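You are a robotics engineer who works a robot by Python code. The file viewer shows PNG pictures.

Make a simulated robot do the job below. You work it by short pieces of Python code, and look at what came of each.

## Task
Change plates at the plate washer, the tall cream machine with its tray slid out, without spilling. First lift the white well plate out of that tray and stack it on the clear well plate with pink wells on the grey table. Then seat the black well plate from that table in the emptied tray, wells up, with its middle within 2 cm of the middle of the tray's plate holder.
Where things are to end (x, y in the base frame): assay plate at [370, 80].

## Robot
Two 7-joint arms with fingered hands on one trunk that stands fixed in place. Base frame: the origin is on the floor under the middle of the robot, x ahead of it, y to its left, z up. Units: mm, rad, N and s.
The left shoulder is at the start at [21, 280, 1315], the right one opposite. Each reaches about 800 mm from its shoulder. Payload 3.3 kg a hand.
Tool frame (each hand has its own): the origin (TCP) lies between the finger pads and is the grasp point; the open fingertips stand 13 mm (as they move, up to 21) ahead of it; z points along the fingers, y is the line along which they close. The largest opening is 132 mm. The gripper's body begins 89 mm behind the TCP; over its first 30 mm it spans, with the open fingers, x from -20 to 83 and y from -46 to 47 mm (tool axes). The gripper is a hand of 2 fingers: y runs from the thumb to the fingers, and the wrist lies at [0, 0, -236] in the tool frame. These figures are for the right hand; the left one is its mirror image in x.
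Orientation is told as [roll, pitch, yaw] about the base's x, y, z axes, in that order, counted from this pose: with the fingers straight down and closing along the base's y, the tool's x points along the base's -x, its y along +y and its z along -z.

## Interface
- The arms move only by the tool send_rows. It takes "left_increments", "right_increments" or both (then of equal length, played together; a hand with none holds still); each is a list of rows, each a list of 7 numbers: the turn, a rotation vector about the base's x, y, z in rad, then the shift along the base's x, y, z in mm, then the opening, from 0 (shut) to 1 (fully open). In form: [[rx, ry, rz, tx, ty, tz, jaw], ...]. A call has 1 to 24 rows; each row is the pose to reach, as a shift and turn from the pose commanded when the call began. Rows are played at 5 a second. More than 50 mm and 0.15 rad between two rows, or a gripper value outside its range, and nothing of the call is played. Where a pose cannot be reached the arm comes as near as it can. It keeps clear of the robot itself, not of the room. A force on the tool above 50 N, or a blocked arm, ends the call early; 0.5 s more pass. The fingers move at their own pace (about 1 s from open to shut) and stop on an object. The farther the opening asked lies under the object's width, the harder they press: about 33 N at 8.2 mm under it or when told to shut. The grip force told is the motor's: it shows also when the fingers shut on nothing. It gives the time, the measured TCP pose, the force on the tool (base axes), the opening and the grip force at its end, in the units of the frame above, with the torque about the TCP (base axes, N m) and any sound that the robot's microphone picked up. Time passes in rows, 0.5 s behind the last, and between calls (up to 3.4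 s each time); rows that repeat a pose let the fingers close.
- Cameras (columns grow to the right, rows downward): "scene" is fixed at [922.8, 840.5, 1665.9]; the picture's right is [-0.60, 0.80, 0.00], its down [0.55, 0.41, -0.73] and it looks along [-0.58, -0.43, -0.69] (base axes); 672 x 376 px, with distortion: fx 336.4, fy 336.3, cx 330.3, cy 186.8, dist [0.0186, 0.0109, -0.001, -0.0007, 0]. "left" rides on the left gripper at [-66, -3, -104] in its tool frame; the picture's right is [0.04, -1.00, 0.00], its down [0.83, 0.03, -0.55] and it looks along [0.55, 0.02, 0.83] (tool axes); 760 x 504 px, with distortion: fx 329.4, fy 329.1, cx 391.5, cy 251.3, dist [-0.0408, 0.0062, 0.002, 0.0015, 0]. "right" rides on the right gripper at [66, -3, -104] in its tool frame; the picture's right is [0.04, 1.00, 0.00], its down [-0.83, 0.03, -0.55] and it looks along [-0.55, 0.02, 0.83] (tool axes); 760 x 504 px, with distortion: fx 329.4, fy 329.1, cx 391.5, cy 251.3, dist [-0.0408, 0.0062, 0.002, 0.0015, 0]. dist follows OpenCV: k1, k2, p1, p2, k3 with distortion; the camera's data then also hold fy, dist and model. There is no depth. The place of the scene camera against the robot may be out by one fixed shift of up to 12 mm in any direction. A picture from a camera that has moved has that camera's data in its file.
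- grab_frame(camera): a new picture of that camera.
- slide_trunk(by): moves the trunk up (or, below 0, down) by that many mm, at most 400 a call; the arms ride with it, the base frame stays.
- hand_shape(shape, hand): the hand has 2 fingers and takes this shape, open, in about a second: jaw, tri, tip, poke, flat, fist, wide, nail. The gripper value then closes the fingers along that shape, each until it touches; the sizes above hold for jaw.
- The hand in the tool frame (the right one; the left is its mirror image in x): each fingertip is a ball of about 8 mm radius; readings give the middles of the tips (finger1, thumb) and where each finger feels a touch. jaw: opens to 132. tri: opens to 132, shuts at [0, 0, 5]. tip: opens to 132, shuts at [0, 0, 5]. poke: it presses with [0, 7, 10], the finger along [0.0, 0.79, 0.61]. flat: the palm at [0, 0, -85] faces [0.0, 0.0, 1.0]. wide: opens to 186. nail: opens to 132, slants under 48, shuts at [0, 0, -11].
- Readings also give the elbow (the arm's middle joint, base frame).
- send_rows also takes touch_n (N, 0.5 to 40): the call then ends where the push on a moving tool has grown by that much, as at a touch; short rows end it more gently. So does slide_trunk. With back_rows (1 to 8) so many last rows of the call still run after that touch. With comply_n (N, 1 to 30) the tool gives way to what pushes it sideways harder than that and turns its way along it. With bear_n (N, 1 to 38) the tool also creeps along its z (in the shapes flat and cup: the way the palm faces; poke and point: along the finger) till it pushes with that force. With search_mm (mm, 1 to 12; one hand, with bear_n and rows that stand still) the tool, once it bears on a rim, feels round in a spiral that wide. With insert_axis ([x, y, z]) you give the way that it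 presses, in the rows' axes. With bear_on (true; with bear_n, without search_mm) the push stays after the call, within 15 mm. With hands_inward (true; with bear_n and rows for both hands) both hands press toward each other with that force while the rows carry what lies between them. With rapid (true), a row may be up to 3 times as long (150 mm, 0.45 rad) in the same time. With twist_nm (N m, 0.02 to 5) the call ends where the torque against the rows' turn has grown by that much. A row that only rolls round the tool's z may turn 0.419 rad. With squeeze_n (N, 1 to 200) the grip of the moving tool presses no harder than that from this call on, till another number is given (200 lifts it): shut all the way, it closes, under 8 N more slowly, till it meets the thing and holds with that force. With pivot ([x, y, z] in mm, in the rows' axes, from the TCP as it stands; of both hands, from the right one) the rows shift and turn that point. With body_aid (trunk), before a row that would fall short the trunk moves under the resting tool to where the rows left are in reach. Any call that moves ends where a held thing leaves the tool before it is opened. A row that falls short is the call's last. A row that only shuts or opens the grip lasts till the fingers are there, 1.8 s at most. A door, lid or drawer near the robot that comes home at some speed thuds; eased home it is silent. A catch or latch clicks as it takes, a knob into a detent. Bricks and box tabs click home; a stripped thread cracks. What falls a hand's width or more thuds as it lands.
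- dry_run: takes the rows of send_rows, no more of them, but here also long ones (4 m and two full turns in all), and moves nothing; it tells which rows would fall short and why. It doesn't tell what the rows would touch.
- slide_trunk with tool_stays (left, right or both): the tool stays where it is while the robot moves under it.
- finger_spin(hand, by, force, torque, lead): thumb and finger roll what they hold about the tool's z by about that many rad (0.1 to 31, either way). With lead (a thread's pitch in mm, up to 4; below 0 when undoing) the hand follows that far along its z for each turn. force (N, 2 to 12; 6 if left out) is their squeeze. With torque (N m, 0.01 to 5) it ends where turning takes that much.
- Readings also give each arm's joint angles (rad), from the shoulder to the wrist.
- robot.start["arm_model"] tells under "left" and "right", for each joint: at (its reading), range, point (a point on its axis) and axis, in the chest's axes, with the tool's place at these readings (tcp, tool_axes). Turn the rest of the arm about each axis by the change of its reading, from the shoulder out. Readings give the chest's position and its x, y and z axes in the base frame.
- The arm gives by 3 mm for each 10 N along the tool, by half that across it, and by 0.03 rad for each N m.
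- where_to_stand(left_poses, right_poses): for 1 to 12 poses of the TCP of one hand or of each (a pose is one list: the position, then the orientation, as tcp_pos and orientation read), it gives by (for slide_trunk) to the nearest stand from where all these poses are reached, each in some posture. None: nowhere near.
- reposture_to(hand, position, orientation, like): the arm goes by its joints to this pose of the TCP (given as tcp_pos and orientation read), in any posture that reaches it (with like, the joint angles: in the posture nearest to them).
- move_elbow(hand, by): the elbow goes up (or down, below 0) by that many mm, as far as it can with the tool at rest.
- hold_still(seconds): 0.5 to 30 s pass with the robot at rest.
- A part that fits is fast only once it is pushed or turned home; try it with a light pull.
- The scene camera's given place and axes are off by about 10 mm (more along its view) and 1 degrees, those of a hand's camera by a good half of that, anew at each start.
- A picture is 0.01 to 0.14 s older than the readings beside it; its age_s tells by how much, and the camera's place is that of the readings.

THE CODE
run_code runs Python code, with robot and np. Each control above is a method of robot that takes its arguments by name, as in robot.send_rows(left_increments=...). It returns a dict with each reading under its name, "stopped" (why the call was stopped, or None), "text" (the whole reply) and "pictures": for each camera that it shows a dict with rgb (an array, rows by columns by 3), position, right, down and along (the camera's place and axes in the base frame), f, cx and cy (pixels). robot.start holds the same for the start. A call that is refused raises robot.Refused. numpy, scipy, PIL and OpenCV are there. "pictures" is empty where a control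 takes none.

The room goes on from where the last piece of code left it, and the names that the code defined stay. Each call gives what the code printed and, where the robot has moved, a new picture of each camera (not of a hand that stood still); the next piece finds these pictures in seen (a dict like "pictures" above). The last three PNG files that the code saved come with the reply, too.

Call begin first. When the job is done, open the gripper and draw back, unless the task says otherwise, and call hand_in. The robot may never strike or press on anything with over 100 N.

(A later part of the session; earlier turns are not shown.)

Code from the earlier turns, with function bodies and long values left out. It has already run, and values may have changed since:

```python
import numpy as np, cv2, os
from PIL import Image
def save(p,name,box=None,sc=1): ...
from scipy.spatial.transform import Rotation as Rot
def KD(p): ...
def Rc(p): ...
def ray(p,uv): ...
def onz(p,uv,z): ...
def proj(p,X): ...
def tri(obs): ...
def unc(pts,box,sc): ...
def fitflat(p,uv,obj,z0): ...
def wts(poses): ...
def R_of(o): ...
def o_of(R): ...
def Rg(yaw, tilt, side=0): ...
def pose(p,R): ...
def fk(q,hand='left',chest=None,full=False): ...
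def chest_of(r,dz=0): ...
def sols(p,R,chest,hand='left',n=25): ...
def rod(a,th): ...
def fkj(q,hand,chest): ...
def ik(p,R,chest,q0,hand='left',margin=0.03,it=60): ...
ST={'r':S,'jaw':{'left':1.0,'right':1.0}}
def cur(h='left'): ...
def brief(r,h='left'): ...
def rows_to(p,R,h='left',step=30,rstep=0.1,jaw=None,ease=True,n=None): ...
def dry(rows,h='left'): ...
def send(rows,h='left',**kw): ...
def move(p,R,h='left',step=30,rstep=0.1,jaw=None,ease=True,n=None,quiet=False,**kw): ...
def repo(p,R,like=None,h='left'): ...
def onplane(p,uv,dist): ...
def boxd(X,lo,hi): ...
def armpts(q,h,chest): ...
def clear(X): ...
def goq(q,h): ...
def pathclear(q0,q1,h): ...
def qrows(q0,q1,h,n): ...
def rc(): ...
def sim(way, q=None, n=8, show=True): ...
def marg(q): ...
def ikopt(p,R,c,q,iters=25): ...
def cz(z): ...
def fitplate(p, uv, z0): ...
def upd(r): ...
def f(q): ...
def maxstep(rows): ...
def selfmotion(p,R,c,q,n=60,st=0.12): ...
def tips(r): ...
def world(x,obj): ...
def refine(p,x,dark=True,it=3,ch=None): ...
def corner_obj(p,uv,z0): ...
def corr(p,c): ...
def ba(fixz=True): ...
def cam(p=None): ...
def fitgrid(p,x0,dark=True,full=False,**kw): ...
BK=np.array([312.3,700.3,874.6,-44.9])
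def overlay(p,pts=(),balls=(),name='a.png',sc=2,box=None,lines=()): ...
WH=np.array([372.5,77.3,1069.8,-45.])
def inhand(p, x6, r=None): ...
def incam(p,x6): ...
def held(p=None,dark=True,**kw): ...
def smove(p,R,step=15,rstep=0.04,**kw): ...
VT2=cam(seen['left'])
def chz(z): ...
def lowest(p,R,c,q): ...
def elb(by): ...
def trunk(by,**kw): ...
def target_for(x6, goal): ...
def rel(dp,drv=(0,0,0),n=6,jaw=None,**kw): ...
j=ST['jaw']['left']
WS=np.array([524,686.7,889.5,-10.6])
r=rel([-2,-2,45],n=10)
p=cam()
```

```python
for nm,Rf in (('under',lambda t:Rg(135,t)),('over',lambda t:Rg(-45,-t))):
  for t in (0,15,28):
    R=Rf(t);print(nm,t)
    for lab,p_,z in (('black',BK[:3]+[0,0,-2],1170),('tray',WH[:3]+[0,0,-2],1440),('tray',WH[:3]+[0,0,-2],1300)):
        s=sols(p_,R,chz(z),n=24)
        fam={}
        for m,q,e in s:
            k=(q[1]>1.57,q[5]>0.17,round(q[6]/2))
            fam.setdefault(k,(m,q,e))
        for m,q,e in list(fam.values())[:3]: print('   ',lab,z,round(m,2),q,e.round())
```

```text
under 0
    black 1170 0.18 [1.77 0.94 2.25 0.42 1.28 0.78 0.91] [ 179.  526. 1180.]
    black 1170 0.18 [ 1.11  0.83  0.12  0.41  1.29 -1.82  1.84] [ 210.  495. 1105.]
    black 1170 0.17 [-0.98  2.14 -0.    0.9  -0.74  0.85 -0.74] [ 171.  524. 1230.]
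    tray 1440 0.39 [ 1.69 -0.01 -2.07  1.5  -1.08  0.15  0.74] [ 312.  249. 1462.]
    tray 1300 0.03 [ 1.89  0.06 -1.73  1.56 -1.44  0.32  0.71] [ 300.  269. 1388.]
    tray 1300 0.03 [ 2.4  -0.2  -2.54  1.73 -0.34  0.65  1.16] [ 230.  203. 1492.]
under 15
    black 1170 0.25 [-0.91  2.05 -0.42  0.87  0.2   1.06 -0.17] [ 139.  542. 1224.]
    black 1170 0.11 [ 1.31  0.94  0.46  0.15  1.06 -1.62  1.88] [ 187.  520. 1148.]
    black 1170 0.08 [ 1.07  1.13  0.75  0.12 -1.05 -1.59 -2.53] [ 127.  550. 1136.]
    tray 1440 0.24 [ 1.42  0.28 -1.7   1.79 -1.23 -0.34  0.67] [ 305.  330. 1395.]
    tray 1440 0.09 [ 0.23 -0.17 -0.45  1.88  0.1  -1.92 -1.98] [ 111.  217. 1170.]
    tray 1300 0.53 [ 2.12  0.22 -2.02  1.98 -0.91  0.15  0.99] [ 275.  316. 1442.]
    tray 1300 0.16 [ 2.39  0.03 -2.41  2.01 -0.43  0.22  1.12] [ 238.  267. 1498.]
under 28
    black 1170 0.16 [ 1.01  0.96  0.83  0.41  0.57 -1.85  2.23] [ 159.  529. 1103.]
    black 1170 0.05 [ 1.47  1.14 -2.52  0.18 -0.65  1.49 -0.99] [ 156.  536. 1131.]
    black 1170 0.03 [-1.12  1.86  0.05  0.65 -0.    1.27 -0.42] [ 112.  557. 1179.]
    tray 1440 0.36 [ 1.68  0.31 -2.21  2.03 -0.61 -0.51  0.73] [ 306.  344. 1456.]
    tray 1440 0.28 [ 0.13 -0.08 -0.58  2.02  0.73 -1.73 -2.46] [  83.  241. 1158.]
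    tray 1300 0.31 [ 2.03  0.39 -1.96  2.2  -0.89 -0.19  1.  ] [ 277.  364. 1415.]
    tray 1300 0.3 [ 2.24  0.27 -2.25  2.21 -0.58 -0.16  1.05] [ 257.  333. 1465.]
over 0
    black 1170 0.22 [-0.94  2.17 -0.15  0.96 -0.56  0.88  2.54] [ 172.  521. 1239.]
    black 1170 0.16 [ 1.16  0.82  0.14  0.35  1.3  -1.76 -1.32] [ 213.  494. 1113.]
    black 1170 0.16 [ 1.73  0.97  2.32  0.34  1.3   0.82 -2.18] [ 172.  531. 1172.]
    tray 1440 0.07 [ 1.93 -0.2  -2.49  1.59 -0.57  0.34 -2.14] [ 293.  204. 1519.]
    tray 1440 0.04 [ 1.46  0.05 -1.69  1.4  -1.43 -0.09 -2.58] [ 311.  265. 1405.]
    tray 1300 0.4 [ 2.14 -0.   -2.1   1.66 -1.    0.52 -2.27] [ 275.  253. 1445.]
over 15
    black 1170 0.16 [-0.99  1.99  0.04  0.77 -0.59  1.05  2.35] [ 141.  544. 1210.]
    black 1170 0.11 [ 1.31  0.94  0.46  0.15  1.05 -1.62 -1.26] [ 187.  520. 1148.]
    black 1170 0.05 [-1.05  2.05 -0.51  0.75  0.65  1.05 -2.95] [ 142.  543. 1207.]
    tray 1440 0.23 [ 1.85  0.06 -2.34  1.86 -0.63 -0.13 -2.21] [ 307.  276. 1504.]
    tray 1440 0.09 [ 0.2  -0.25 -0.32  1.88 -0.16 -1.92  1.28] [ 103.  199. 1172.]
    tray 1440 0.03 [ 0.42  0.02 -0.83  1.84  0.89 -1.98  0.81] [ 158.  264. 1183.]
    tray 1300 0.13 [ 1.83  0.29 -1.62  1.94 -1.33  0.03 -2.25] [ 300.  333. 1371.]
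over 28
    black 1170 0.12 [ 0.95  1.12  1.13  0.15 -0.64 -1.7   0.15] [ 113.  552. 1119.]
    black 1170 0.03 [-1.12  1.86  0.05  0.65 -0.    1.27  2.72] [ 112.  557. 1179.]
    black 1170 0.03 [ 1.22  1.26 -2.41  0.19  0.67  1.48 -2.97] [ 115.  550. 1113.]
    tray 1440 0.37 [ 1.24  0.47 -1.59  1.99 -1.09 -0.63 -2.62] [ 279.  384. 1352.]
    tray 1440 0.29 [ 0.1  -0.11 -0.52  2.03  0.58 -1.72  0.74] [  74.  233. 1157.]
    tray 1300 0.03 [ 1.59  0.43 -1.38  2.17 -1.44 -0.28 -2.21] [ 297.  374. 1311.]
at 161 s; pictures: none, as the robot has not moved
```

```python
def fams(p_,R,c,n=24,k=4):
    s=sols(p_,R,c,n=n);fam=[]
    for m,q,e in s:
        if all(np.abs(q-f[1]).max()>1.2 for f in fam):
            q2,e2=ikopt(p_,R,c,q,iters=12);fam.append((marg(q2).min(),q2,fkj(q2,'left',c)[2][3]))
    return sorted(fam,key=lambda a:-a[0])[:k]
pb=BK[:3]+[0,0,-2]
for nm,R in [('under135 t0',Rg(135,0)),('under135 t8',Rg(135,8))]:
    for z in (1130,1200):
        print(nm,z)
        for m,q,e in fams(pb,R,chz(z),n=40,k=5):print('    ',round(m,2),q,e.round())
for t in (20,35,55):
    for z in (1150,1250):
        print('over135',t,z)
        for m,q,e in fams(pb,Rg(135,-t),chz(z)):print('    ',round(m,2),q,e.round())
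```

```text
under135 t0 1130
     0.37 [2.13 0.8  2.2  0.88 0.91 0.88 0.49] [ 199.  502. 1209.]
     0.35 [-0.77  2.22 -0.27  1.   -0.58  0.93 -0.61] [ 169.  515. 1226.]
     0.29 [-0.76  2.28 -0.48  1.07 -0.23  0.96 -0.36] [ 174.  508. 1236.]
     0.26 [-0.78  2.3  -0.56  1.08 -0.07  0.97 -0.24] [ 178.  505. 1238.]
     0.08 [ 1.4   0.84 -0.02  0.18  1.39 -1.76  1.71] [ 223.  495. 1117.]
under135 t0 1200
     0.29 [ 1.03  0.78  0.29  0.45  1.17 -1.71  1.94] [ 206.  490. 1117.]
     0.29 [ 0.89  0.95  0.73  0.44 -1.18 -1.7  -2.3 ] [ 153.  526. 1118.]
     0.23 [1.78 0.87 2.33 0.65 1.02 0.77 0.66] [ 194.  514. 1215.]
     0.1 [-1.05  2.19 -0.26  0.97 -0.24  0.88 -0.36] [ 179.  519. 1256.]
     0.1 [ 1.63  0.97 -2.47  0.36 -1.21  0.81 -1.25] [ 202.  508. 1186.]
under135 t8 1130
     0.42 [-0.71  2.15 -0.36  0.98 -0.38  1.02 -0.53] [ 150.  528. 1222.]
     0.41 [-0.71  2.16 -0.4   0.99 -0.31  1.03 -0.48] [ 150.  527. 1224.]
     0.37 [-0.72  2.19 -0.55  1.01  0.    1.03 -0.26] [ 154.  523. 1228.]
     0.37 [-0.72  2.19 -0.56  1.01  0.01  1.03 -0.25] [ 154.  523. 1228.]
     0.25 [2.19 0.95 2.32 0.79 0.91 0.98 0.44] [ 167.  526. 1199.]
under135 t8 1200
     0.32 [ 0.87  0.98  0.88  0.38 -1.08 -1.68 -2.47] [ 142.  533. 1121.]
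     0.32 [ 1.06  0.83  0.45  0.39  1.07 -1.69  1.94] [ 196.  501. 1128.]
     0.11 [-1.04  2.1  -0.24  0.91 -0.11  0.95 -0.35] [ 157.  534. 1246.]
     0.05 [ 1.58  1.01 -2.52  0.3  -1.1   1.03 -1.24] [ 191.  515. 1177.]
over135 20 1150
     0.5 [1.88 0.51 2.07 0.97 0.83 0.78 0.61] [ 263.  442. 1204.]
     0.11 [-1.04  2.42 -0.21  1.02 -0.71  0.8  -0.5 ] [ 228.  475. 1229.]
     0.03 [ 1.13  0.78 -0.44  0.42  1.44 -1.98  1.93] [ 229.  475. 1074.]
     0.03 [ 1.79  0.83 -2.54  0.46 -1.44  0.47 -1.19] [ 235.  483. 1166.]
over135 20 1250
     0.42 [ 0.83  0.65  0.09  0.55  0.97 -1.58  2.37] [ 209.  457. 1116.]
     0.41 [ 0.77  0.83  0.29  0.57 -0.95 -1.6  -2.23] [ 172.  500. 1133.]
     0.36 [1.51 0.63 2.2  0.61 0.91 0.71 0.87] [ 241.  468. 1218.]
over135 35 1150
     0.56 [1.74 0.36 2.01 0.95 0.76 0.85 0.72] [ 288.  406. 1174.]
     0.08 [ 1.23  0.85 -0.06  0.32 -1.39 -1.84 -1.77] [ 217.  495. 1105.]
over135 35 1250
     0.39 [ 0.85  0.78 -0.09  0.52 -0.77 -1.62 -2.2 ] [ 194.  482. 1133.]
     0.35 [ 0.89  0.6  -0.21  0.39  0.86 -1.54  2.65] [ 226.  439. 1117.]
     0.34 [1.42 0.51 2.22 0.57 0.72 0.91 0.89] [ 258.  440. 1196.]
over135 55 1150
     0.56 [1.54 0.28 2.   0.78 0.61 1.1  0.81] [ 297.  384. 1121.]
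     0.21 [ 1.23  0.73 -0.51  0.25 -1.07 -1.8  -1.87] [ 246.  461. 1091.]
     0.2 [ 1.09  0.59 -0.86  0.26  1.07 -1.81  2.54] [ 256.  421. 1041.]
over135 55 1250
at 161 s; pictures: none, as the robot has not moved
```

```python
def simw(way,q,Rf,n=10,opt=False):
    worst=0;mm=9;out=[]
    for a,b_ in zip(way[:-1],way[1:]):
        for s in np.arange(1,n+1)/n:
            p_=np.array(a[0])*(1-s)+np.array(b_[0])*s;y,z=[a[i]*(1-s)+b_[i]*s for i in (1,2)]
            q0=q
            q,e=(ikopt(p_,Rf(y),chz(z),q,iters=2) if opt else ik(p_,Rf(y),chz(z),q));worst=max(worst,e);mm=min(mm,marg(q).min())
        out.append((b_,q,round(e,1)))
    return worst,mm,out
for t in (5,12,18):
  for z0 in (1170,1230):
    Rf=lambda y:Rg(y,t)
    for lab,q0 in (('A',[1.58,1.01,-2.45,0.35,-1.1,1.03,-1.24]),('B',[0.87,0.98,0.88,0.38,-1.08,-1.68,-2.47])):
        q,e=ikopt(pb,Rf(135),chz(z0),np.array(q0))
        way=[(pb,135,z0),(pb+[0,0,40],135,z0),([330,600,930],135,z0+20),([330,600,1110],135,z0+200),([380,400,1110],135,z0+200),([370,80,1110],135,z0+200),([370,80,1068],135,z0+200)]
        w_,mm,out=simw(way,q,Rf,opt=True)
        print(t,z0,lab,'start',q,round(e,1),'worst',round(w_,1),'minmarg',round(mm,2))
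        if w_<1 and e<1:
            for o in out:print('        ',o)
```

```text
5 1170 A start [ 1.71  0.99 -2.54  0.3  -1.27  0.94 -1.36] 2.5 worst 12.8 minmarg 0.03
5 1170 B start [ 1.02  1.03  0.77  0.32 -1.24 -1.74 -2.29] 0.2 worst 130.0 minmarg 0.03
5 1230 A start [ 1.5   1.   -2.44  0.34 -1.03  0.92 -1.16] 0.2 worst 0.1 minmarg 0.03
         ((array([312.3, 700.3, 912.6]), 135, 1230), array([ 1.64,  1.  , -2.53,  0.34, -1.17,  0.95, -1.26]), np.float64(0.1))
         (([330, 600, 930], 135, 1250), array([ 2.  ,  1.28, -2.28,  1.24, -1.26,  0.27, -0.83]), np.float64(0.1))
         (([330, 600, 1110], 135, 1430), array([ 1.99,  1.28, -2.28,  1.25, -1.26,  0.27, -0.83]), np.float64(0.0))
         (([380, 400, 1110], 135, 1430), array([ 1.92,  1.  , -2.17,  1.77, -1.15,  0.13, -0.04]), np.float64(0.0))
         (([370, 80, 1110], 135, 1430), array([ 1.86,  0.08, -2.06,  1.74, -1.01,  0.15,  0.86]), np.float64(0.1))
         (([370, 80, 1068], 135, 1430), array([ 1.72,  0.08, -2.05,  1.67, -1.03,  0.04,  0.8 ]), np.float64(0.1))
5 1230 B start [ 0.78  0.93  0.83  0.44 -0.98 -1.61 -2.52] 0.0 worst 122.1 minmarg 0.03
12 1170 A start [ 1.84  1.12 -2.54  0.49 -1.16  0.91 -1.28] 9.7 worst 26.5 minmarg 0.03
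12 1170 B start [ 0.98  1.05  0.92  0.3  -1.12 -1.75 -2.46] 0.2 worst 145.5 minmarg 0.03
12 1230 A start [ 1.42  1.03 -2.44  0.26 -0.9   1.11 -1.12] 0.2 worst 3.0 minmarg 0.03
12 1230 B start [ 0.78  0.96  0.94  0.36 -0.87 -1.6  -2.7 ] 0.2 worst 117.2 minmarg 0.03
18 1170 A start [ 1.57  1.05 -2.54  0.17 -1.14  1.28 -1.36] 10.8 worst 30.5 minmarg 0.03
18 1170 B start [ 0.94  1.05  1.06  0.3  -0.98 -1.77 -2.64] 0.2 worst 159.2 minmarg 0.03
18 1230 A start [ 1.37  1.08 -2.42  0.26 -0.72  1.23 -1.01] 0.0 worst 1.2 minmarg 0.03
18 1230 B start [ 0.81  1.02  0.98  0.23 -0.72 -1.55 -2.88] 0.2 worst 106.0 minmarg 0.03
at 161 s; pictures: none, as the robot has not moved
```

```python
r=smove([503,660,960],Rg(-5,-55),step=15)
trunk(150);rc()
r=smove([480,600,1030],Rg(0,-55),step=25)
trunk(110);rc()
VS=cam()
RB=Rg(135,5)
q3,e=ikopt(np.array([350,590,1090.]),RB,chest_of(ST['r']),np.array([1.99,1.28,-2.28,1.25,-1.26,0.27,-0.83]));print(q3,e)
ql=np.array(ST['r']['left_joint angles'])
for s in np.linspace(0,1,7):
    A,t,R,pts=armpts(ql*(1-s)+q3*s,'left',chest_of(ST['r']));print('elb',pts[3].round(),'wr',pts[5].round(),'tcp',t.round())
```

```text
!! left joints allow a turn about the tool's z of: [4.712, -4.189]
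t 161.9 stop None pos [503.1, 661.4, 958.6] ori [  0.29 -55.12  -5.21] F [0.2, 0.5, 0.2] T [0.0, 0.03, 0.01] open 109.7 grip 0.0 
   q [1.087, 0.634, 1.422, 0.862, -1.332, -1.559, 1.398] elb [218.8, 474.3, 1044.2] chest z 1147.6 {}
t 164.3 stop None pos [504.4, 660.4, 1109.2] ori [  0.23 -55.12  -5.33] F [0.0, -0.1, -0.1] T [0.0, -0.01, 0.0] open 109.7 grip 0.1 
   q [1.11, 0.513, 1.452, 1.026, -0.962, -1.662, 1.018] elb [237.7, 446.5, 1190.5] chest z 1295.7 {}
right elb [ -99. -549. 1276.] wr [-272. -619. 1432.] tcp [-128. -452. 1518.] [96, 331, 464, 312] lowered [96, 331, 463, 289]
  !! left joints allow a turn about the tool's z of: [4.189, -4.014]
t 166.9 stop None pos [479.3, 600.9, 1029.3] ori [  0.46 -55.12  -0.17] F [0.7, -0.6, -1.1] T [-0.01, 0.0, -0.03] open 109.7 grip 0.1 
   q [1.04, 0.195, 1.735, 1.442, -1.14, -1.684, 0.974] elb [260.1, 366.5, 1147.6] chest z 1295.1 {}
t 168.8 stop None pos [478.2, 600.4, 1139.2] ori [  0.57 -55.12  -0.17] F [-0.3, -0.3, 1.2] T [0.03, 0.02, -0.01] open 109.7 grip 0.1 
   q [0.998, 0.098, 1.559, 1.559, -0.41, -1.66, 0.421] elb [262.8, 335.4, 1250.1] chest z 1405.4 {}
right elb [ -98. -552. 1385.] wr [-272. -620. 1540.] tcp [-128. -454. 1626.] [98, 332, 468, 322] lowered [98, 332, 464, 290]
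[ 1.95  1.2  -2.27  1.18 -1.24  0.32 -0.8 ] 0.009856655974106362
elb [ 260.  334. 1252.] wr [ 281.  597. 1276.] tcp [ 475.  599. 1141.]
elb [ 275.  379. 1313.] wr [ 345.  566. 1484.] tcp [ 565.  637. 1434.]
elb [ 273.  414. 1369.] wr [ 379.  464. 1599.] tcp [ 609.  507. 1633.]
elb [ 258.  444. 1411.] wr [ 417.  386. 1599.] tcp [ 651.  360. 1618.]
elb [ 230.  476. 1437.] wr [ 447.  394. 1523.] tcp [ 664.  350. 1439.]
elb [ 192.  509. 1445.] wr [ 430.  486. 1421.] tcp [ 569.  472. 1230.]
elb [ 142.  540. 1438.] wr [ 335.  604. 1325.] tcp [ 350.  590. 1090.]
at 169 s; pictures: scene, right, left
```

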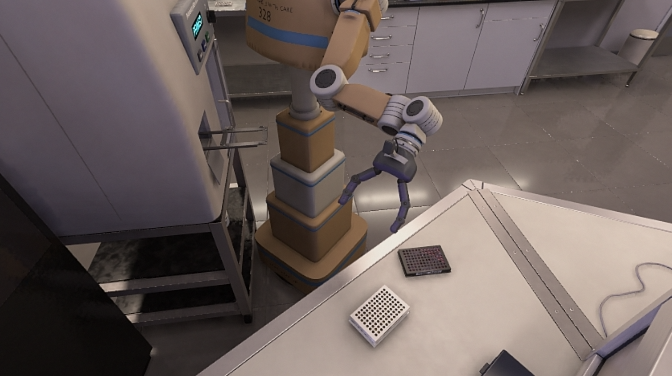

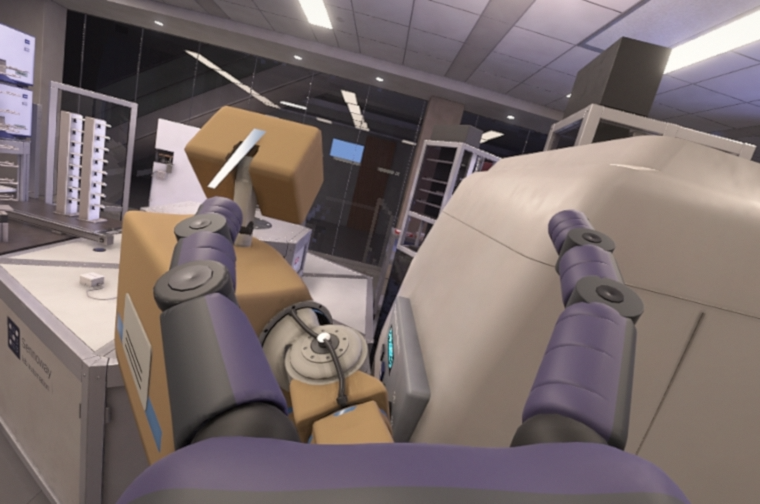

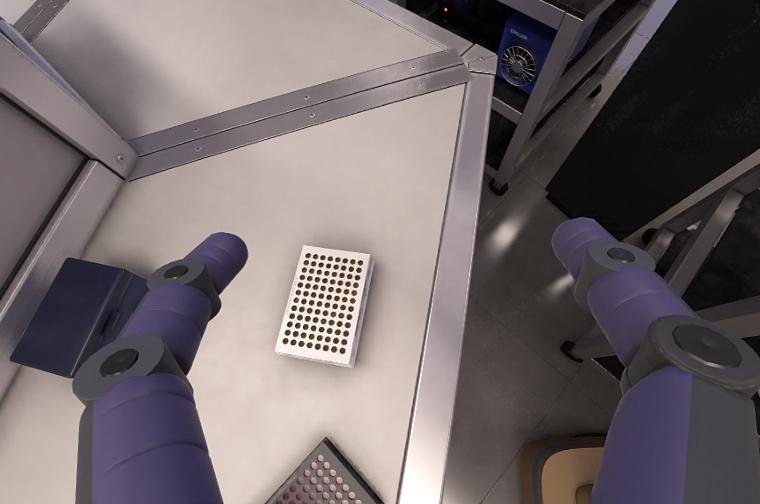

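```python
r=smove([480,560,1090],Rg(0,-55),step=25)
elb(-80)
r=smove([440,440,1090],Rg(-15,-55),step=30,rstep=.08)
elb(100)
```

```text
!! left joints allow a turn about the tool's z of: [4.363, -4.363]
t 170.1 stop None pos [480.3, 559.6, 1090.4] ori [ -0.74 -54.89   0.17] F [0.1, -0.2, -0.5] T [-0.02, -0.01, -0.01] open 109.7 grip 0.0 
   q [0.963, -0.03, 1.662, 1.595, -0.436, -1.576, 0.347] elb [256.5, 300.9, 1241.7] chest z 1405.5 {}
  !! left hand out of reach, approached as far as the arm can: row 1
t 171.6 stop None pos [480.2, 560.0, 1090.6] ori [ -0.63 -54.72   0.17] F [-0.3, -0.6, 0.4] T [-0.01, 0.01, 0.0] open 109.7 grip 0.2 
   q [0.819, 0.152, 1.66, 1.384, -1.449, -1.445, 1.36] elb [225.1, 351.0, 1213.6] chest z 1407.3 {}
  !! left joints allow a turn about the tool's z of: [3.316, -3.491]
t 174.2 stop None pos [440.8, 441.1, 1088.7] ori [  0.23 -55.46 -15.01] F [-0.3, -0.1, -0.9] T [0.0, 0.0, -0.03] open 109.7 grip 0.1 
   q [1.292, -0.106, 2.251, 1.874, -1.087, -1.944, 0.262] elb [295.3, 272.5, 1310.4] chest z 1407.4 {}
  !! left hand out of reach, approached as far as the arm can: row 1
t 174.9 stop None pos [440.4, 440.7, 1089.5] ori [  0.29 -55.41 -15.07] F [-0.1, -0.4, 0.2] T [-0.01, 0.03, -0.02] open 109.7 grip 0.1 
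   q [1.36, -0.014, 2.396, 1.84, -1.34, -2.0, 0.354] elb [298.7, 296.5, 1324.6] chest z 1407.5 {}
at 175 s; pictures: scene, left
```

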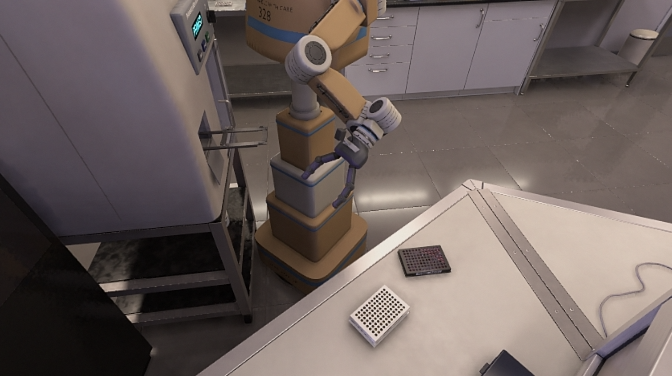

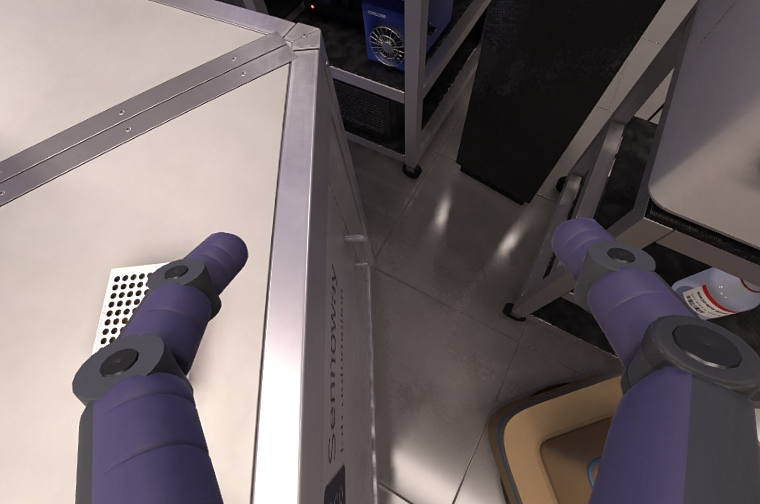

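```python
r=smove([480,570,1035],Rg(8,-55),step=25,rstep=.08)
elb(-90)
```

```text
!! left joints allow a turn about the tool's z of: [5.934, -4.887]
t 177.2 stop None pos [480.6, 571.3, 1035.0] ori [ -0.52 -54.77   8.31] F [-0.2, 0.3, 0.0] T [0.05, 0.02, 0.0] open 109.7 grip 0.0 
   q [0.735, -0.024, 1.599, 1.456, -0.747, -1.241, 0.799] elb [213.8, 300.1, 1190.9] chest z 1407.7 {}
  !! left hand out of reach, approached as far as the arm can: row 1
t 178.2 stop None pos [478.4, 571.8, 1035.2] ori [ -0.23 -54.55   8.37] F [0.4, 0.1, 0.3] T [0.02, 0.01, -0.03] open 109.7 grip 0.0 
   q [0.435, 0.126, 1.218, 1.415, -0.981, -0.988, 1.443] elb [149.1, 344.7, 1153.2] chest z 1407.5 {}
at 178 s; pictures: scene, left
```

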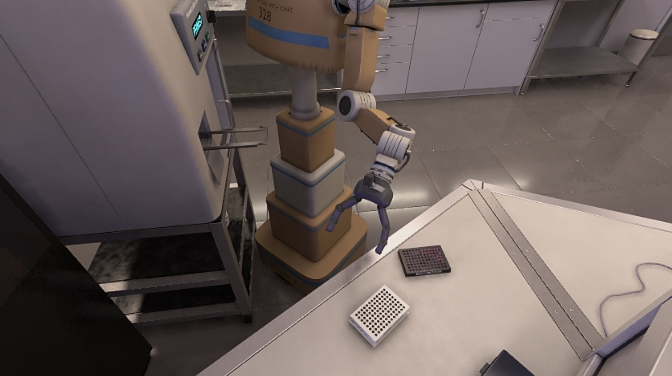

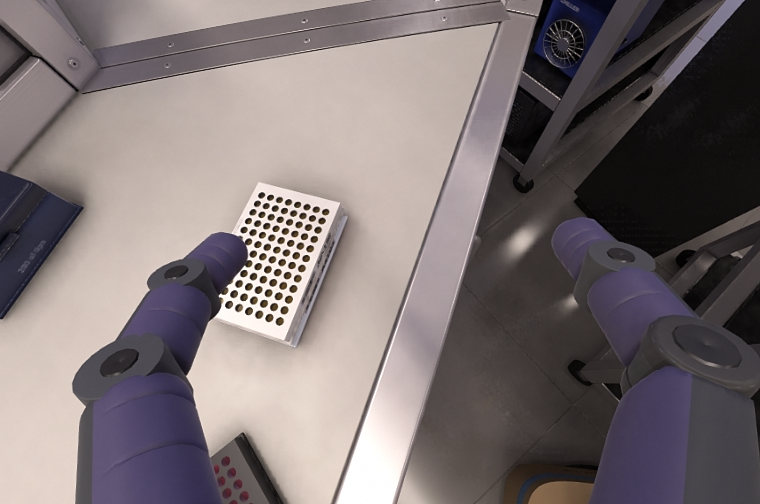

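```python
VS2=cam(seen['left'])
r=smove([440,450,1050],Rg(-3,-55),step=30,rstep=.08)
elb(-40)
if ST['r']['left_joint angles'][2]<0.9: elb(120)
```

```text
!! left joints allow a turn about the tool's z of: [5.76, -1.047]
t 180.8 stop None pos [440.8, 448.9, 1050.8] ori [  0.11 -55.23  -3.21] F [-0.3, -0.3, 1.1] T [-0.02, 0.0, 0.01] open 109.7 grip 0.1 
   q [0.209, 0.019, 1.07, 1.815, -1.421, -0.881, 1.969] elb [93.8, 311.8, 1125.6] chest z 1406.9 {}
  !! left hand out of reach, approached as far as the arm can: row 1
t 181.3 stop None pos [441.2, 449.3, 1050.3] ori [  0.11 -55.23  -3.21] F [0.3, -0.2, -0.5] T [0.03, -0.01, 0.01] open 109.7 grip 0.1 
   q [0.211, 0.019, 1.07, 1.81, -1.417, -0.881, 1.963] elb [93.8, 311.8, 1125.6] chest z 1406.9 {}
at 181 s; pictures: scene, left
```

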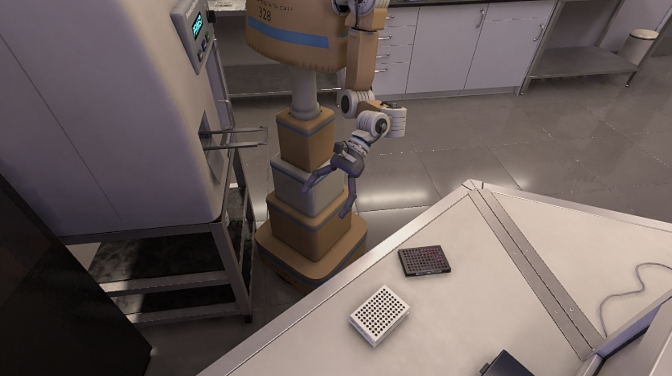

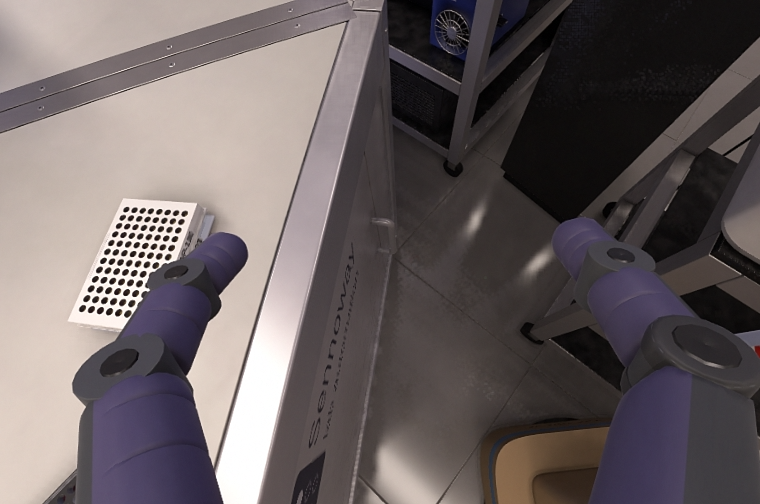

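```python
qa,e=ik(np.array([440,450,1075.]),Rg(-12,-55),chest_of(ST['r']),np.array([-0.24,0.83,0.27,1.85,-0.77,-0.3,2.5]));print(qa,e)
r=goq(qa,'left')
ql=np.array(r['left_joint angles'])
qb=ql.copy();qb[6]-=np.pi
for q0_,q1_ in ((qb,q3),):
  for s in np.linspace(0,1,7):
    q=q0_*(1-s)+q1_*s;A,t,R,pts=armpts(q,'left',chest_of(ST['r']));print(q,'elb',pts[3].round(),'wr',pts[5].round(),'tcp',t.round(),R[:,2])
```

```text
[-0.25  0.84  0.33  1.85 -0.76 -0.32  2.54] 0.0020288923149294875
t 183.1 stop None pos [439.5, 451.9, 1075.1] ori [  0.23 -55.   -11.92] F [-0.3, -0.6, 0.1] T [-0.01, 0.0, -0.02] open 109.7 grip 0.0 
   q [-0.265, 0.827, 0.353, 1.883, -0.78, -0.34, 2.548] elb [-2.4, 502.4, 1216.7] chest z 1406.1 {}
[-0.27  0.83  0.35  1.88 -0.78 -0.34 -0.59] elb [  -7.  498. 1218.] wr [ 247.  487. 1213.] tcp [ 437.  448. 1077.] [ 0.8  -0.16 -0.57]
[ 0.1   0.89 -0.08  1.77 -0.86 -0.23 -0.63] elb [  64.  502. 1227.] wr [ 307.  440. 1207.] tcp [ 467.  341. 1063.] [ 0.67 -0.42 -0.61]
[ 0.47  0.95 -0.52  1.65 -0.93 -0.12 -0.66] elb [ 121.  506. 1259.] wr [ 348.  415. 1214.] tcp [ 465.  293. 1049.] [ 0.5  -0.51 -0.7 ]
[ 0.84  1.01 -0.96  1.53 -1.01 -0.01 -0.7 ] elb [ 157.  511. 1305.] wr [ 372.  423. 1228.] tcp [ 453.  314. 1034.] [ 0.34 -0.46 -0.82]
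[ 1.21  1.07 -1.4   1.42 -1.08  0.1  -0.73] elb [ 171.  519. 1356.] wr [ 382.  465. 1252.] tcp [ 435.  391. 1035.] [ 0.22 -0.32 -0.92]
[ 1.58  1.14 -1.84  1.3  -1.16  0.21 -0.76] elb [ 164.  529. 1403.] wr [ 371.  531. 1288.] tcp [ 404.  493. 1057.] [ 0.14 -0.16 -0.98]
[ 1.95  1.2  -2.27  1.18 -1.24  0.32 -0.8 ] elb [ 140.  540. 1439.] wr [ 334.  604. 1326.] tcp [ 349.  590. 1091.] [ 0.06 -0.06 -1.  ]
at 183 s; pictures: scene, left
```

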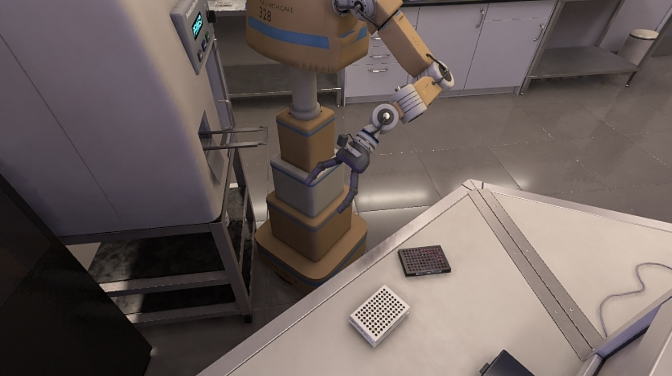

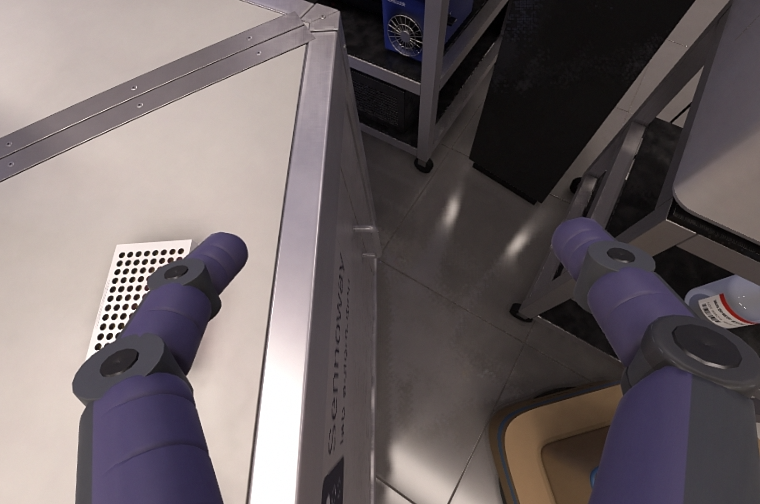

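```python
_,Rn=cur();ax=Rn[:,2]
t1,R1,_,_=fkj(ql,'left',chest_of(ST['r']));qq=ql.copy();qq[6]-=0.3;t2,R2,_,_=fkj(qq,'left',chest_of(ST['r']))
sg=np.sign(Rot.from_matrix(R2@R1.T).as_rotvec()@ax)
for _ in range(2):
    _,Rn=cur();ax=Rn[:,2]
    r=send([[*map(float,sg*ax*(np.pi/2)*i/11),0,0,0,ST['jaw']['left']] for i in range(1,12)]);brief(r)
qm=np.array([0.84,1.1,-0.96,1.5,-1.01,-0.01,-0.7])
for qt in (qm,q3):
    rows=qrows(ST['r']['left_joint angles'],qt,'left',14);tx=dry(rows);print(maxstep(rows),tx.split('\n')[0])
    if not tx.startswith('every'):break
    r=send(rows);brief(r)
```

```text
!! left joints allow a turn about the tool's z of: [4.363, -2.269]
t 185.9 stop None pos [439.2, 452.1, 1075.6] ori [  54.83    0.46 -101.76] F [-0.7, 0.2, 0.0] T [-0.02, 0.0, 0.04] open 109.7 grip 0.1 
   q [-0.37, 1.073, 0.159, 1.908, -0.476, -0.276, 1.117] elb [-1.3, 537.7, 1273.3] chest z 1406.9 {}
  !! left joints allow a turn about the tool's z of: [2.793, -3.84]
t 188.6 stop None pos [439.7, 452.0, 1074.9] ori [ -0.52  54.6  168.16] F [0.3, -0.4, -0.6] T [0.03, 0.02, 0.0] open 109.7 grip 0.0 
   q [-0.384, 1.3, -0.077, 1.92, -0.202, -0.251, -0.316] elb [15.2, 560.4, 1322.4] chest z 1406.9 {}
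(np.float64(0.0611449981283243), np.float64(10.192613544195599)) every row is in reach
  !! left joints allow a turn about the tool's z of: [2.269, -3.84]
t 192.3 stop None pos [452.6, 377.9, 1032.3] ori [ -4.18  31.4  126.74] F [-0.2, 0.5, 0.0] T [0.03, 0.03, -0.06] open 109.7 grip 0.1 
   q [0.654, 1.011, -0.607, 1.47, -1.18, -0.124, -0.794] elb [140.7, 520.1, 1289.8] chest z 1407.5 {}
(np.float64(0.04946229374892751), np.float64(25.364428848573453)) every row is in reach
  !! left joints allow a turn about the tool's z of: [2.094, -3.84]
t 195.7 stop None pos [351.7, 594.3, 1089.5] ori [  0.29   4.81 135.1 ] F [0.1, -0.2, -0.4] T [0.0, -0.03, -0.01] open 109.7 grip 0.0 
   q [1.618, 1.229, -1.712, 1.079, -1.445, 0.131, -0.93] elb [148.3, 547.8, 1411.6] chest z 1406.9 {}
at 196 s; pictures: scene, left
```

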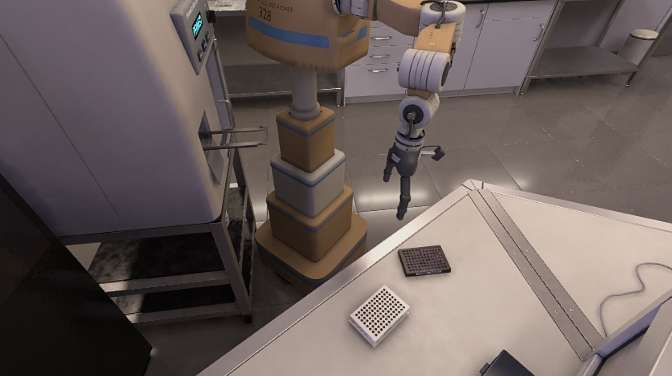

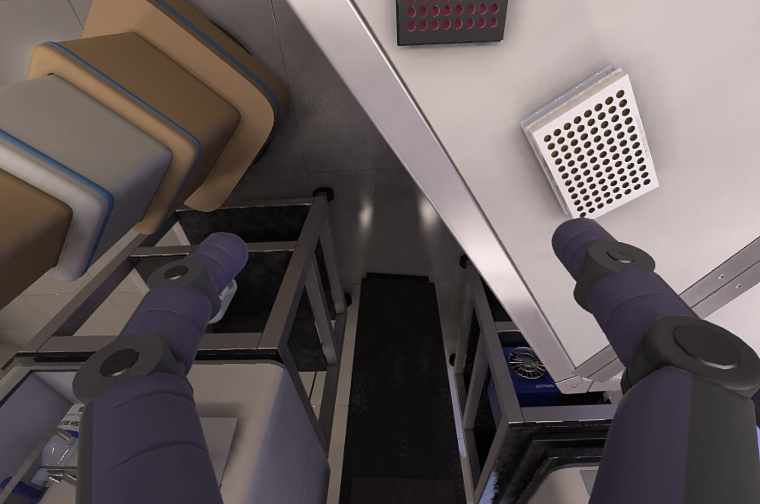

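```python
VS3=cam(seen['left'])
elb(30)
r=smove([380,400,1110],RB,step=25)
elb(25)
r=smove([350,170,1125],RB,step=25)
A,t,R,pts=armpts(r['left_joint angles'],'left',chest_of(r));print(pts.round(),[int(clear(x).min()) for x in A])
```

```text
t 196.9 stop None pos [352.3, 592.4, 1089.0] ori [  0.29   4.7  134.99] F [0.3, -0.8, 0.7] T [0.04, 0.02, -0.01] open 109.7 grip 0.0 
   q [1.969, 1.185, -2.325, 1.187, -1.21, 0.339, -0.782] elb [144.7, 543.3, 1443.5] chest z 1410.1 {}
  !! left joints allow a turn about the tool's z of: [2.967, -2.967]
t 199.9 stop None pos [379.9, 400.1, 1109.7] ori [  0.11   4.98 134.87] F [-0.4, -0.2, 0.1] T [0.0, 0.01, 0.03] open 109.7 grip 0.0 
   q [1.957, 1.016, -2.112, 1.787, -1.234, 0.155, -0.037] elb [186.5, 513.7, 1462.2] chest z 1406.9 {}
t 200.6 stop None pos [380.0, 400.0, 1109.8] ori [  0.11   4.98 134.87] F [-1.1, 0.0, -0.5] T [-0.03, 0.01, 0.01] open 109.7 grip 0.0 
   q [2.108, 0.955, -2.36, 1.81, -1.086, 0.215, 0.01] elb [189.1, 506.5, 1483.6] chest z 1406.8 {}
  !! left joints allow a turn about the tool's z of: [3.84, -2.269]
t 204.7 stop None pos [349.7, 171.9, 1125.0] ori [  0.11   4.98 134.93] F [0.1, 0.3, 0.2] T [-0.03, -0.04, -0.03] open 109.7 grip 0.0 
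   q [1.937, 0.433, -1.967, 2.04, -1.145, 0.127, 0.801] elb [281.9, 377.4, 1493.0] chest z 1404.7 {}
[[  18.  210. 1406.]
 [  18.  276. 1407.]
 [  92.  313. 1435.]
 [ 278.  374. 1496.]
 [ 319.  189. 1432.]
 [ 332.  185. 1363.]
 [ 336.  181. 1308.]] [421, 229, 219, 192]
at 205 s; pictures: scene, left
```

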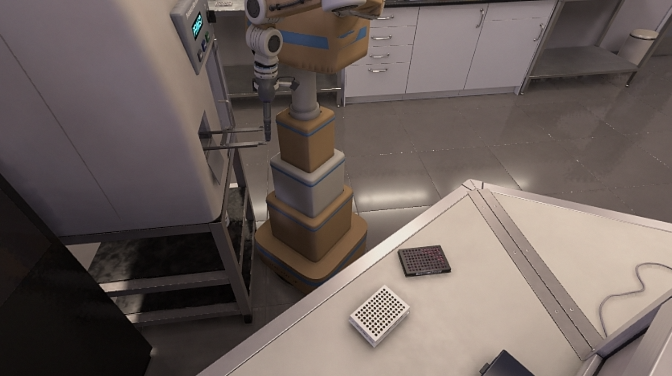

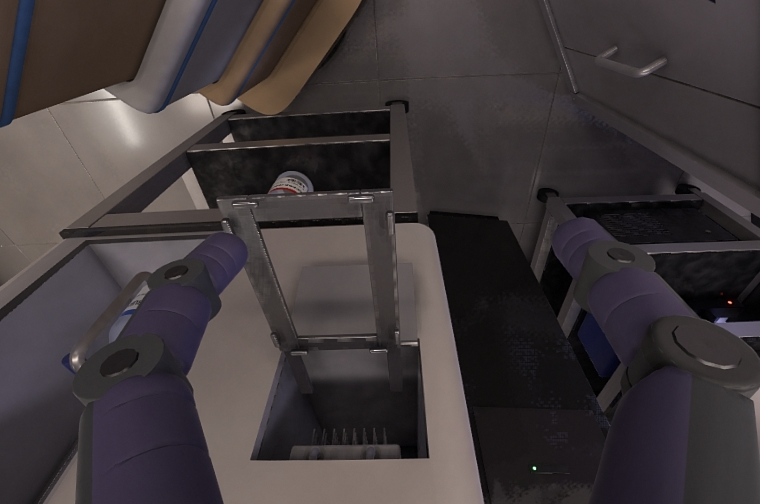

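```python
VT3=cam(seen['left'])
r=smove([371,79,1105],RB,step=15)
A,t,R,pts=armpts(r['left_joint angles'],'left',chest_of(r));print(pts.round(),[int(clear(x).min()) for x in A])
print(dry(rows_to([372,78,1066],RB,step=10)).split('\n')[0])
VT4=cam()
def rect(p,x,z,name=None,half=(85,65),sc=6,draw=True):
    xs=np.arange(-half[0],half[0],1/sc);ys=np.arange(-half[1],half[1],1/sc)
    gx,gy=np.meshgrid(xs,-ys)
    W=world(np.r_[x[:2],z,x[3]],np.c_[gx.ravel(),gy.ravel(),np.zeros(gx.size)])
    K,D=KD(p);Xc=(W-p['position'])@Rc(p);n=Xc[:,:2]/Xc[:,2:];r2=(n**2).sum(1)
    rad=1+D[0]*r2+D[1]*r2**2
    u=n[:,0]*rad+2*D[2]*n[:,0]*n[:,1]+D[3]*(r2+2*n[:,0]**2);v=n[:,1]*rad+D[2]*(r2+2*n[:,1]**2)+2*D[3]*n[:,0]*n[:,1]
    im=cv2.remap(p['rgb'],(u*K[0,0]+K[0,2]).reshape(gx.shape).astype(np.float32),(v*K[1,1]+K[1,2]).reshape(gx.shape).astype(np.float32),cv2.INTER_CUBIC)
    im=(255*(im/255.)**0.7).astype(np.uint8)
    if draw: cv2.rectangle(im,(int((half[0]-63.9)*sc),int((half[1]-42.7)*sc)),(int((half[0]+63.9)*sc),int((half[1]+42.7)*sc)),(0,255,0),1)
    if name: Image.fromarray(im).save(name)
    return im
rect(VT4,WH,1056,'a.png');rect(VT2,WH,1056,'b.png');rect(VT3,WH,1056,'c.png')
```

```text
!! left joints allow a turn about the tool's z of: [4.014, -2.269]
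t 207.3 stop None pos [372.4, 77.2, 1105.5] ori [ -0.29   4.87 135.45] F [-0.4, 0.4, 0.3] T [0.0, -0.04, -0.03] open 109.7 grip 0.1 
   q [1.857, 0.103, -1.948, 1.731, -1.129, 0.155, 0.852] elb [303.3, 283.8, 1475.3] chest z 1404.4 {}
[[  18.  209. 1406.]
 [  18.  275. 1407.]
 [ 101.  284. 1431.]
 [ 301.  278. 1479.]
 [ 337.   93. 1412.]
 [ 352.   89. 1343.]
 [ 356.   86. 1289.]] [327, 130, 121, 110]
every row is in reach
at 207 s; pictures: scene, left, a.png, b.png, c.png
```

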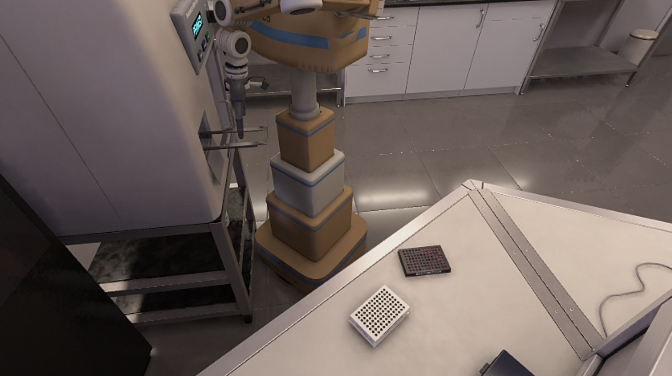

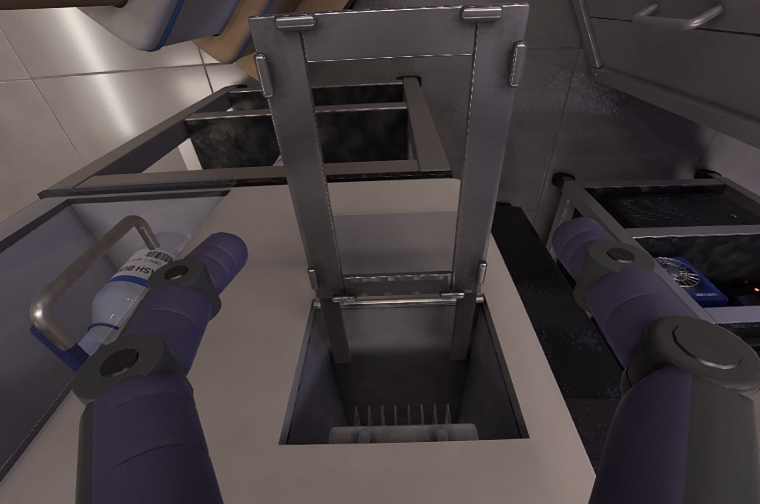

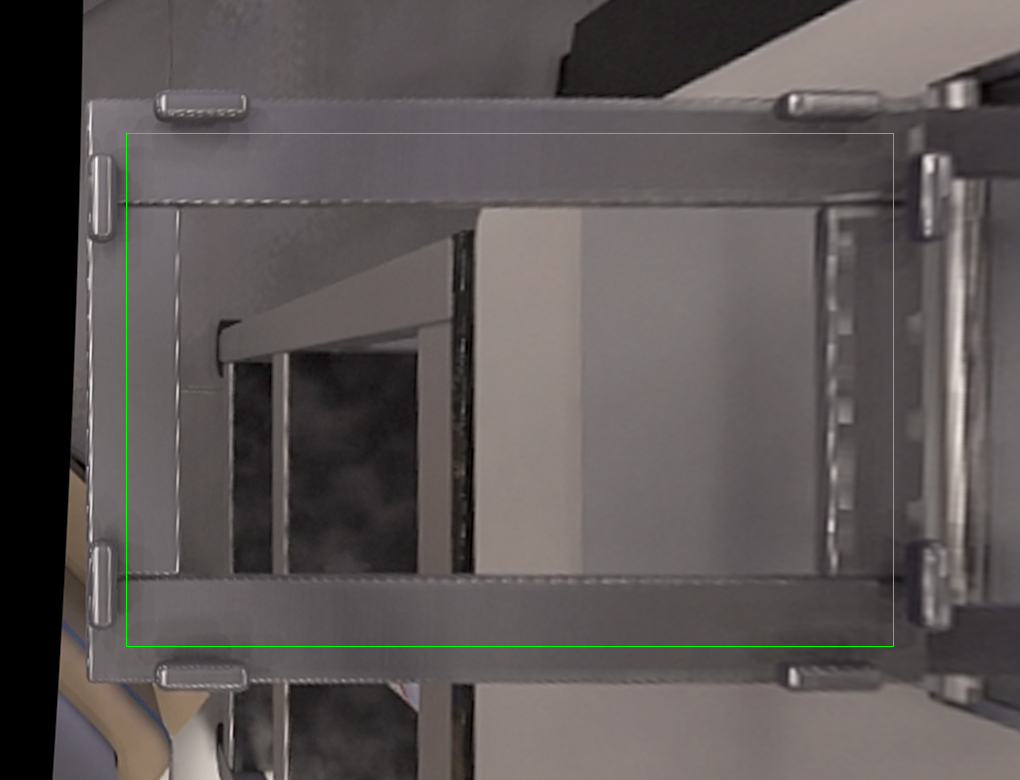

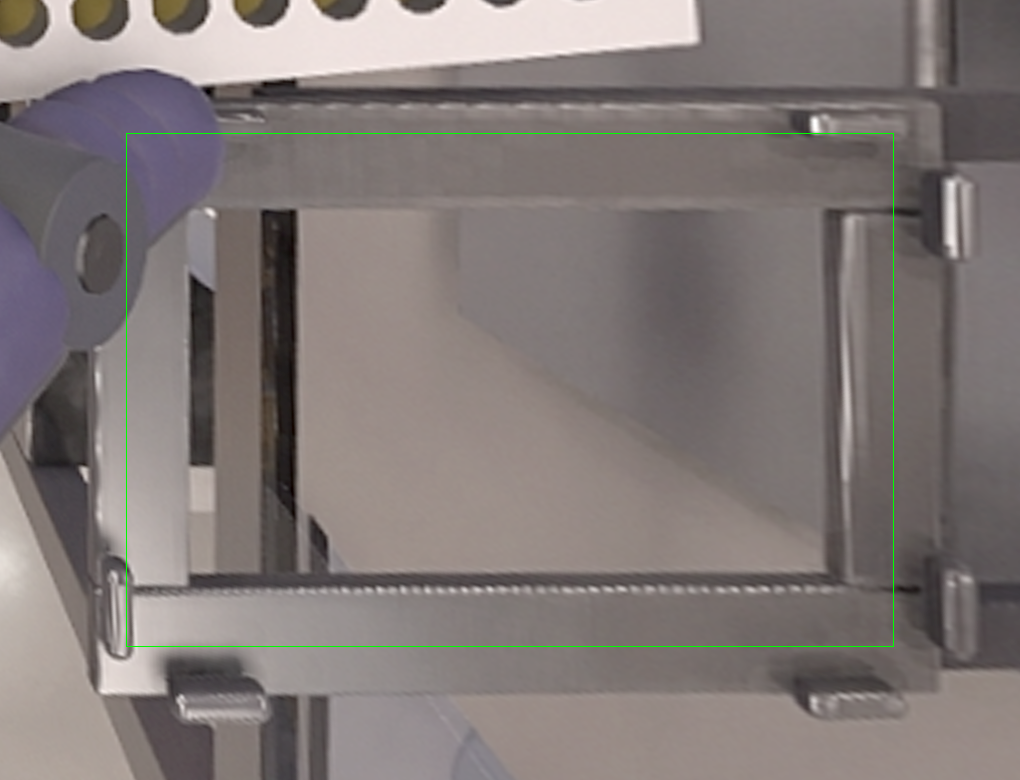

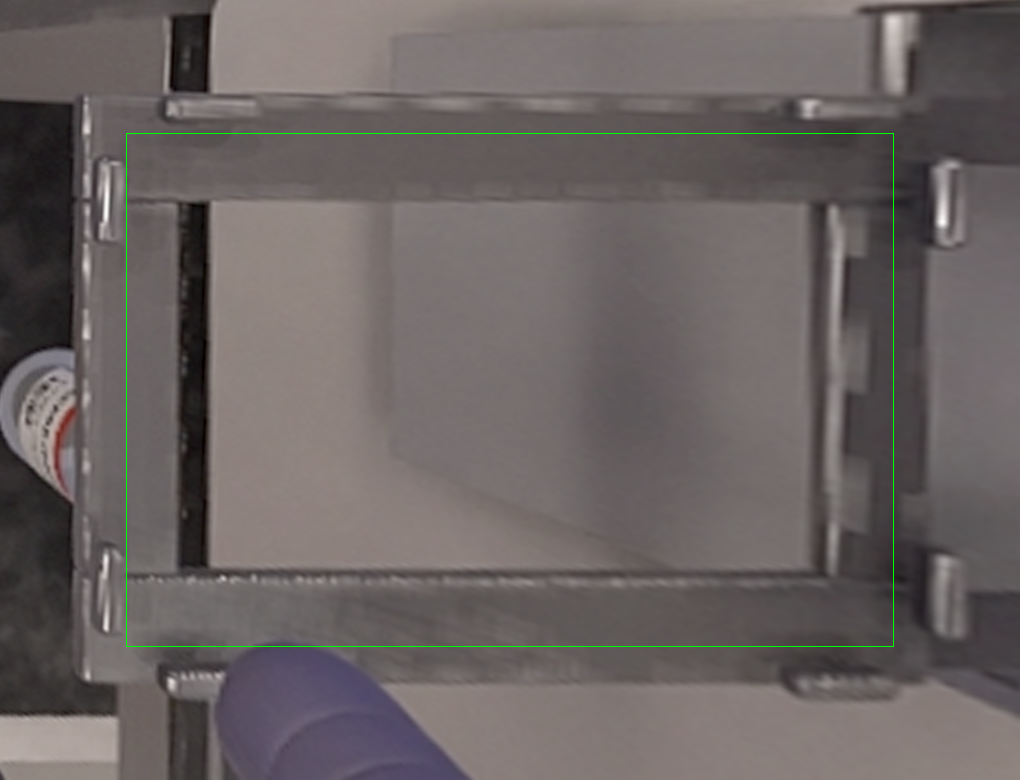

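```python
r=smove([350,170,1120],RB,step=20)
r=smove([380,400,1110],RB,step=28)
r=smove([335,600,1100],RB,step=28)
trunk(-150);rc()
```

```text
!! left joints allow a turn about the tool's z of: [3.84, -2.269]
t 209.2 stop None pos [349.1, 170.6, 1118.3] ori [  0.06   5.1  134.93] F [-0.5, -0.8, 0.1] T [-0.04, 0.0, -0.03] open 109.7 grip 0.0 
   q [1.922, 0.429, -1.974, 2.042, -1.14, 0.108, 0.803] elb [283.1, 376.5, 1488.3] chest z 1404.5 {}
  !! left joints allow a turn about the tool's z of: [2.967, -2.967]
t 212.3 stop None pos [379.8, 400.2, 1111.9] ori [  0.06   5.1  135.05] F [-0.3, -0.5, 0.1] T [-0.01, 0.01, 0.01] open 109.7 grip 0.2 
   q [2.03, 0.997, -2.213, 1.798, -1.182, 0.185, -0.019] elb [186.5, 509.7, 1470.0] chest z 1405.6 {}
  !! left joints allow a turn about the tool's z of: [2.094, -3.84]
t 215.8 stop None pos [335.2, 599.1, 1101.1] ori [  0.17   5.21 134.87] F [0.4, 0.1, 0.3] T [0.03, 0.04, 0.02] open 109.7 grip 0.0 
   q [2.072, 1.258, -2.334, 1.239, -1.286, 0.3, -0.822] elb [125.7, 551.2, 1437.8] chest z 1406.2 {}
t 218.1 stop None pos [334.7, 599.2, 950.5] ori [  0.17   5.21 134.87] F [0.4, 0.4, -0.1] T [0.01, 0.0, -0.02] open 109.7 grip 0.0 
   q [1.703, 1.309, -1.763, 1.173, -1.459, 0.131, -0.92] elb [123.4, 553.5, 1269.5] chest z 1259.4 {}
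right elb [ -97. -551. 1239.] wr [-272. -620. 1393.] tcp [-128. -453. 1479.] [96, 331, 464, 301] lowered [96, 331, 464, 290]
at 218 s; pictures: scene, right, left
```

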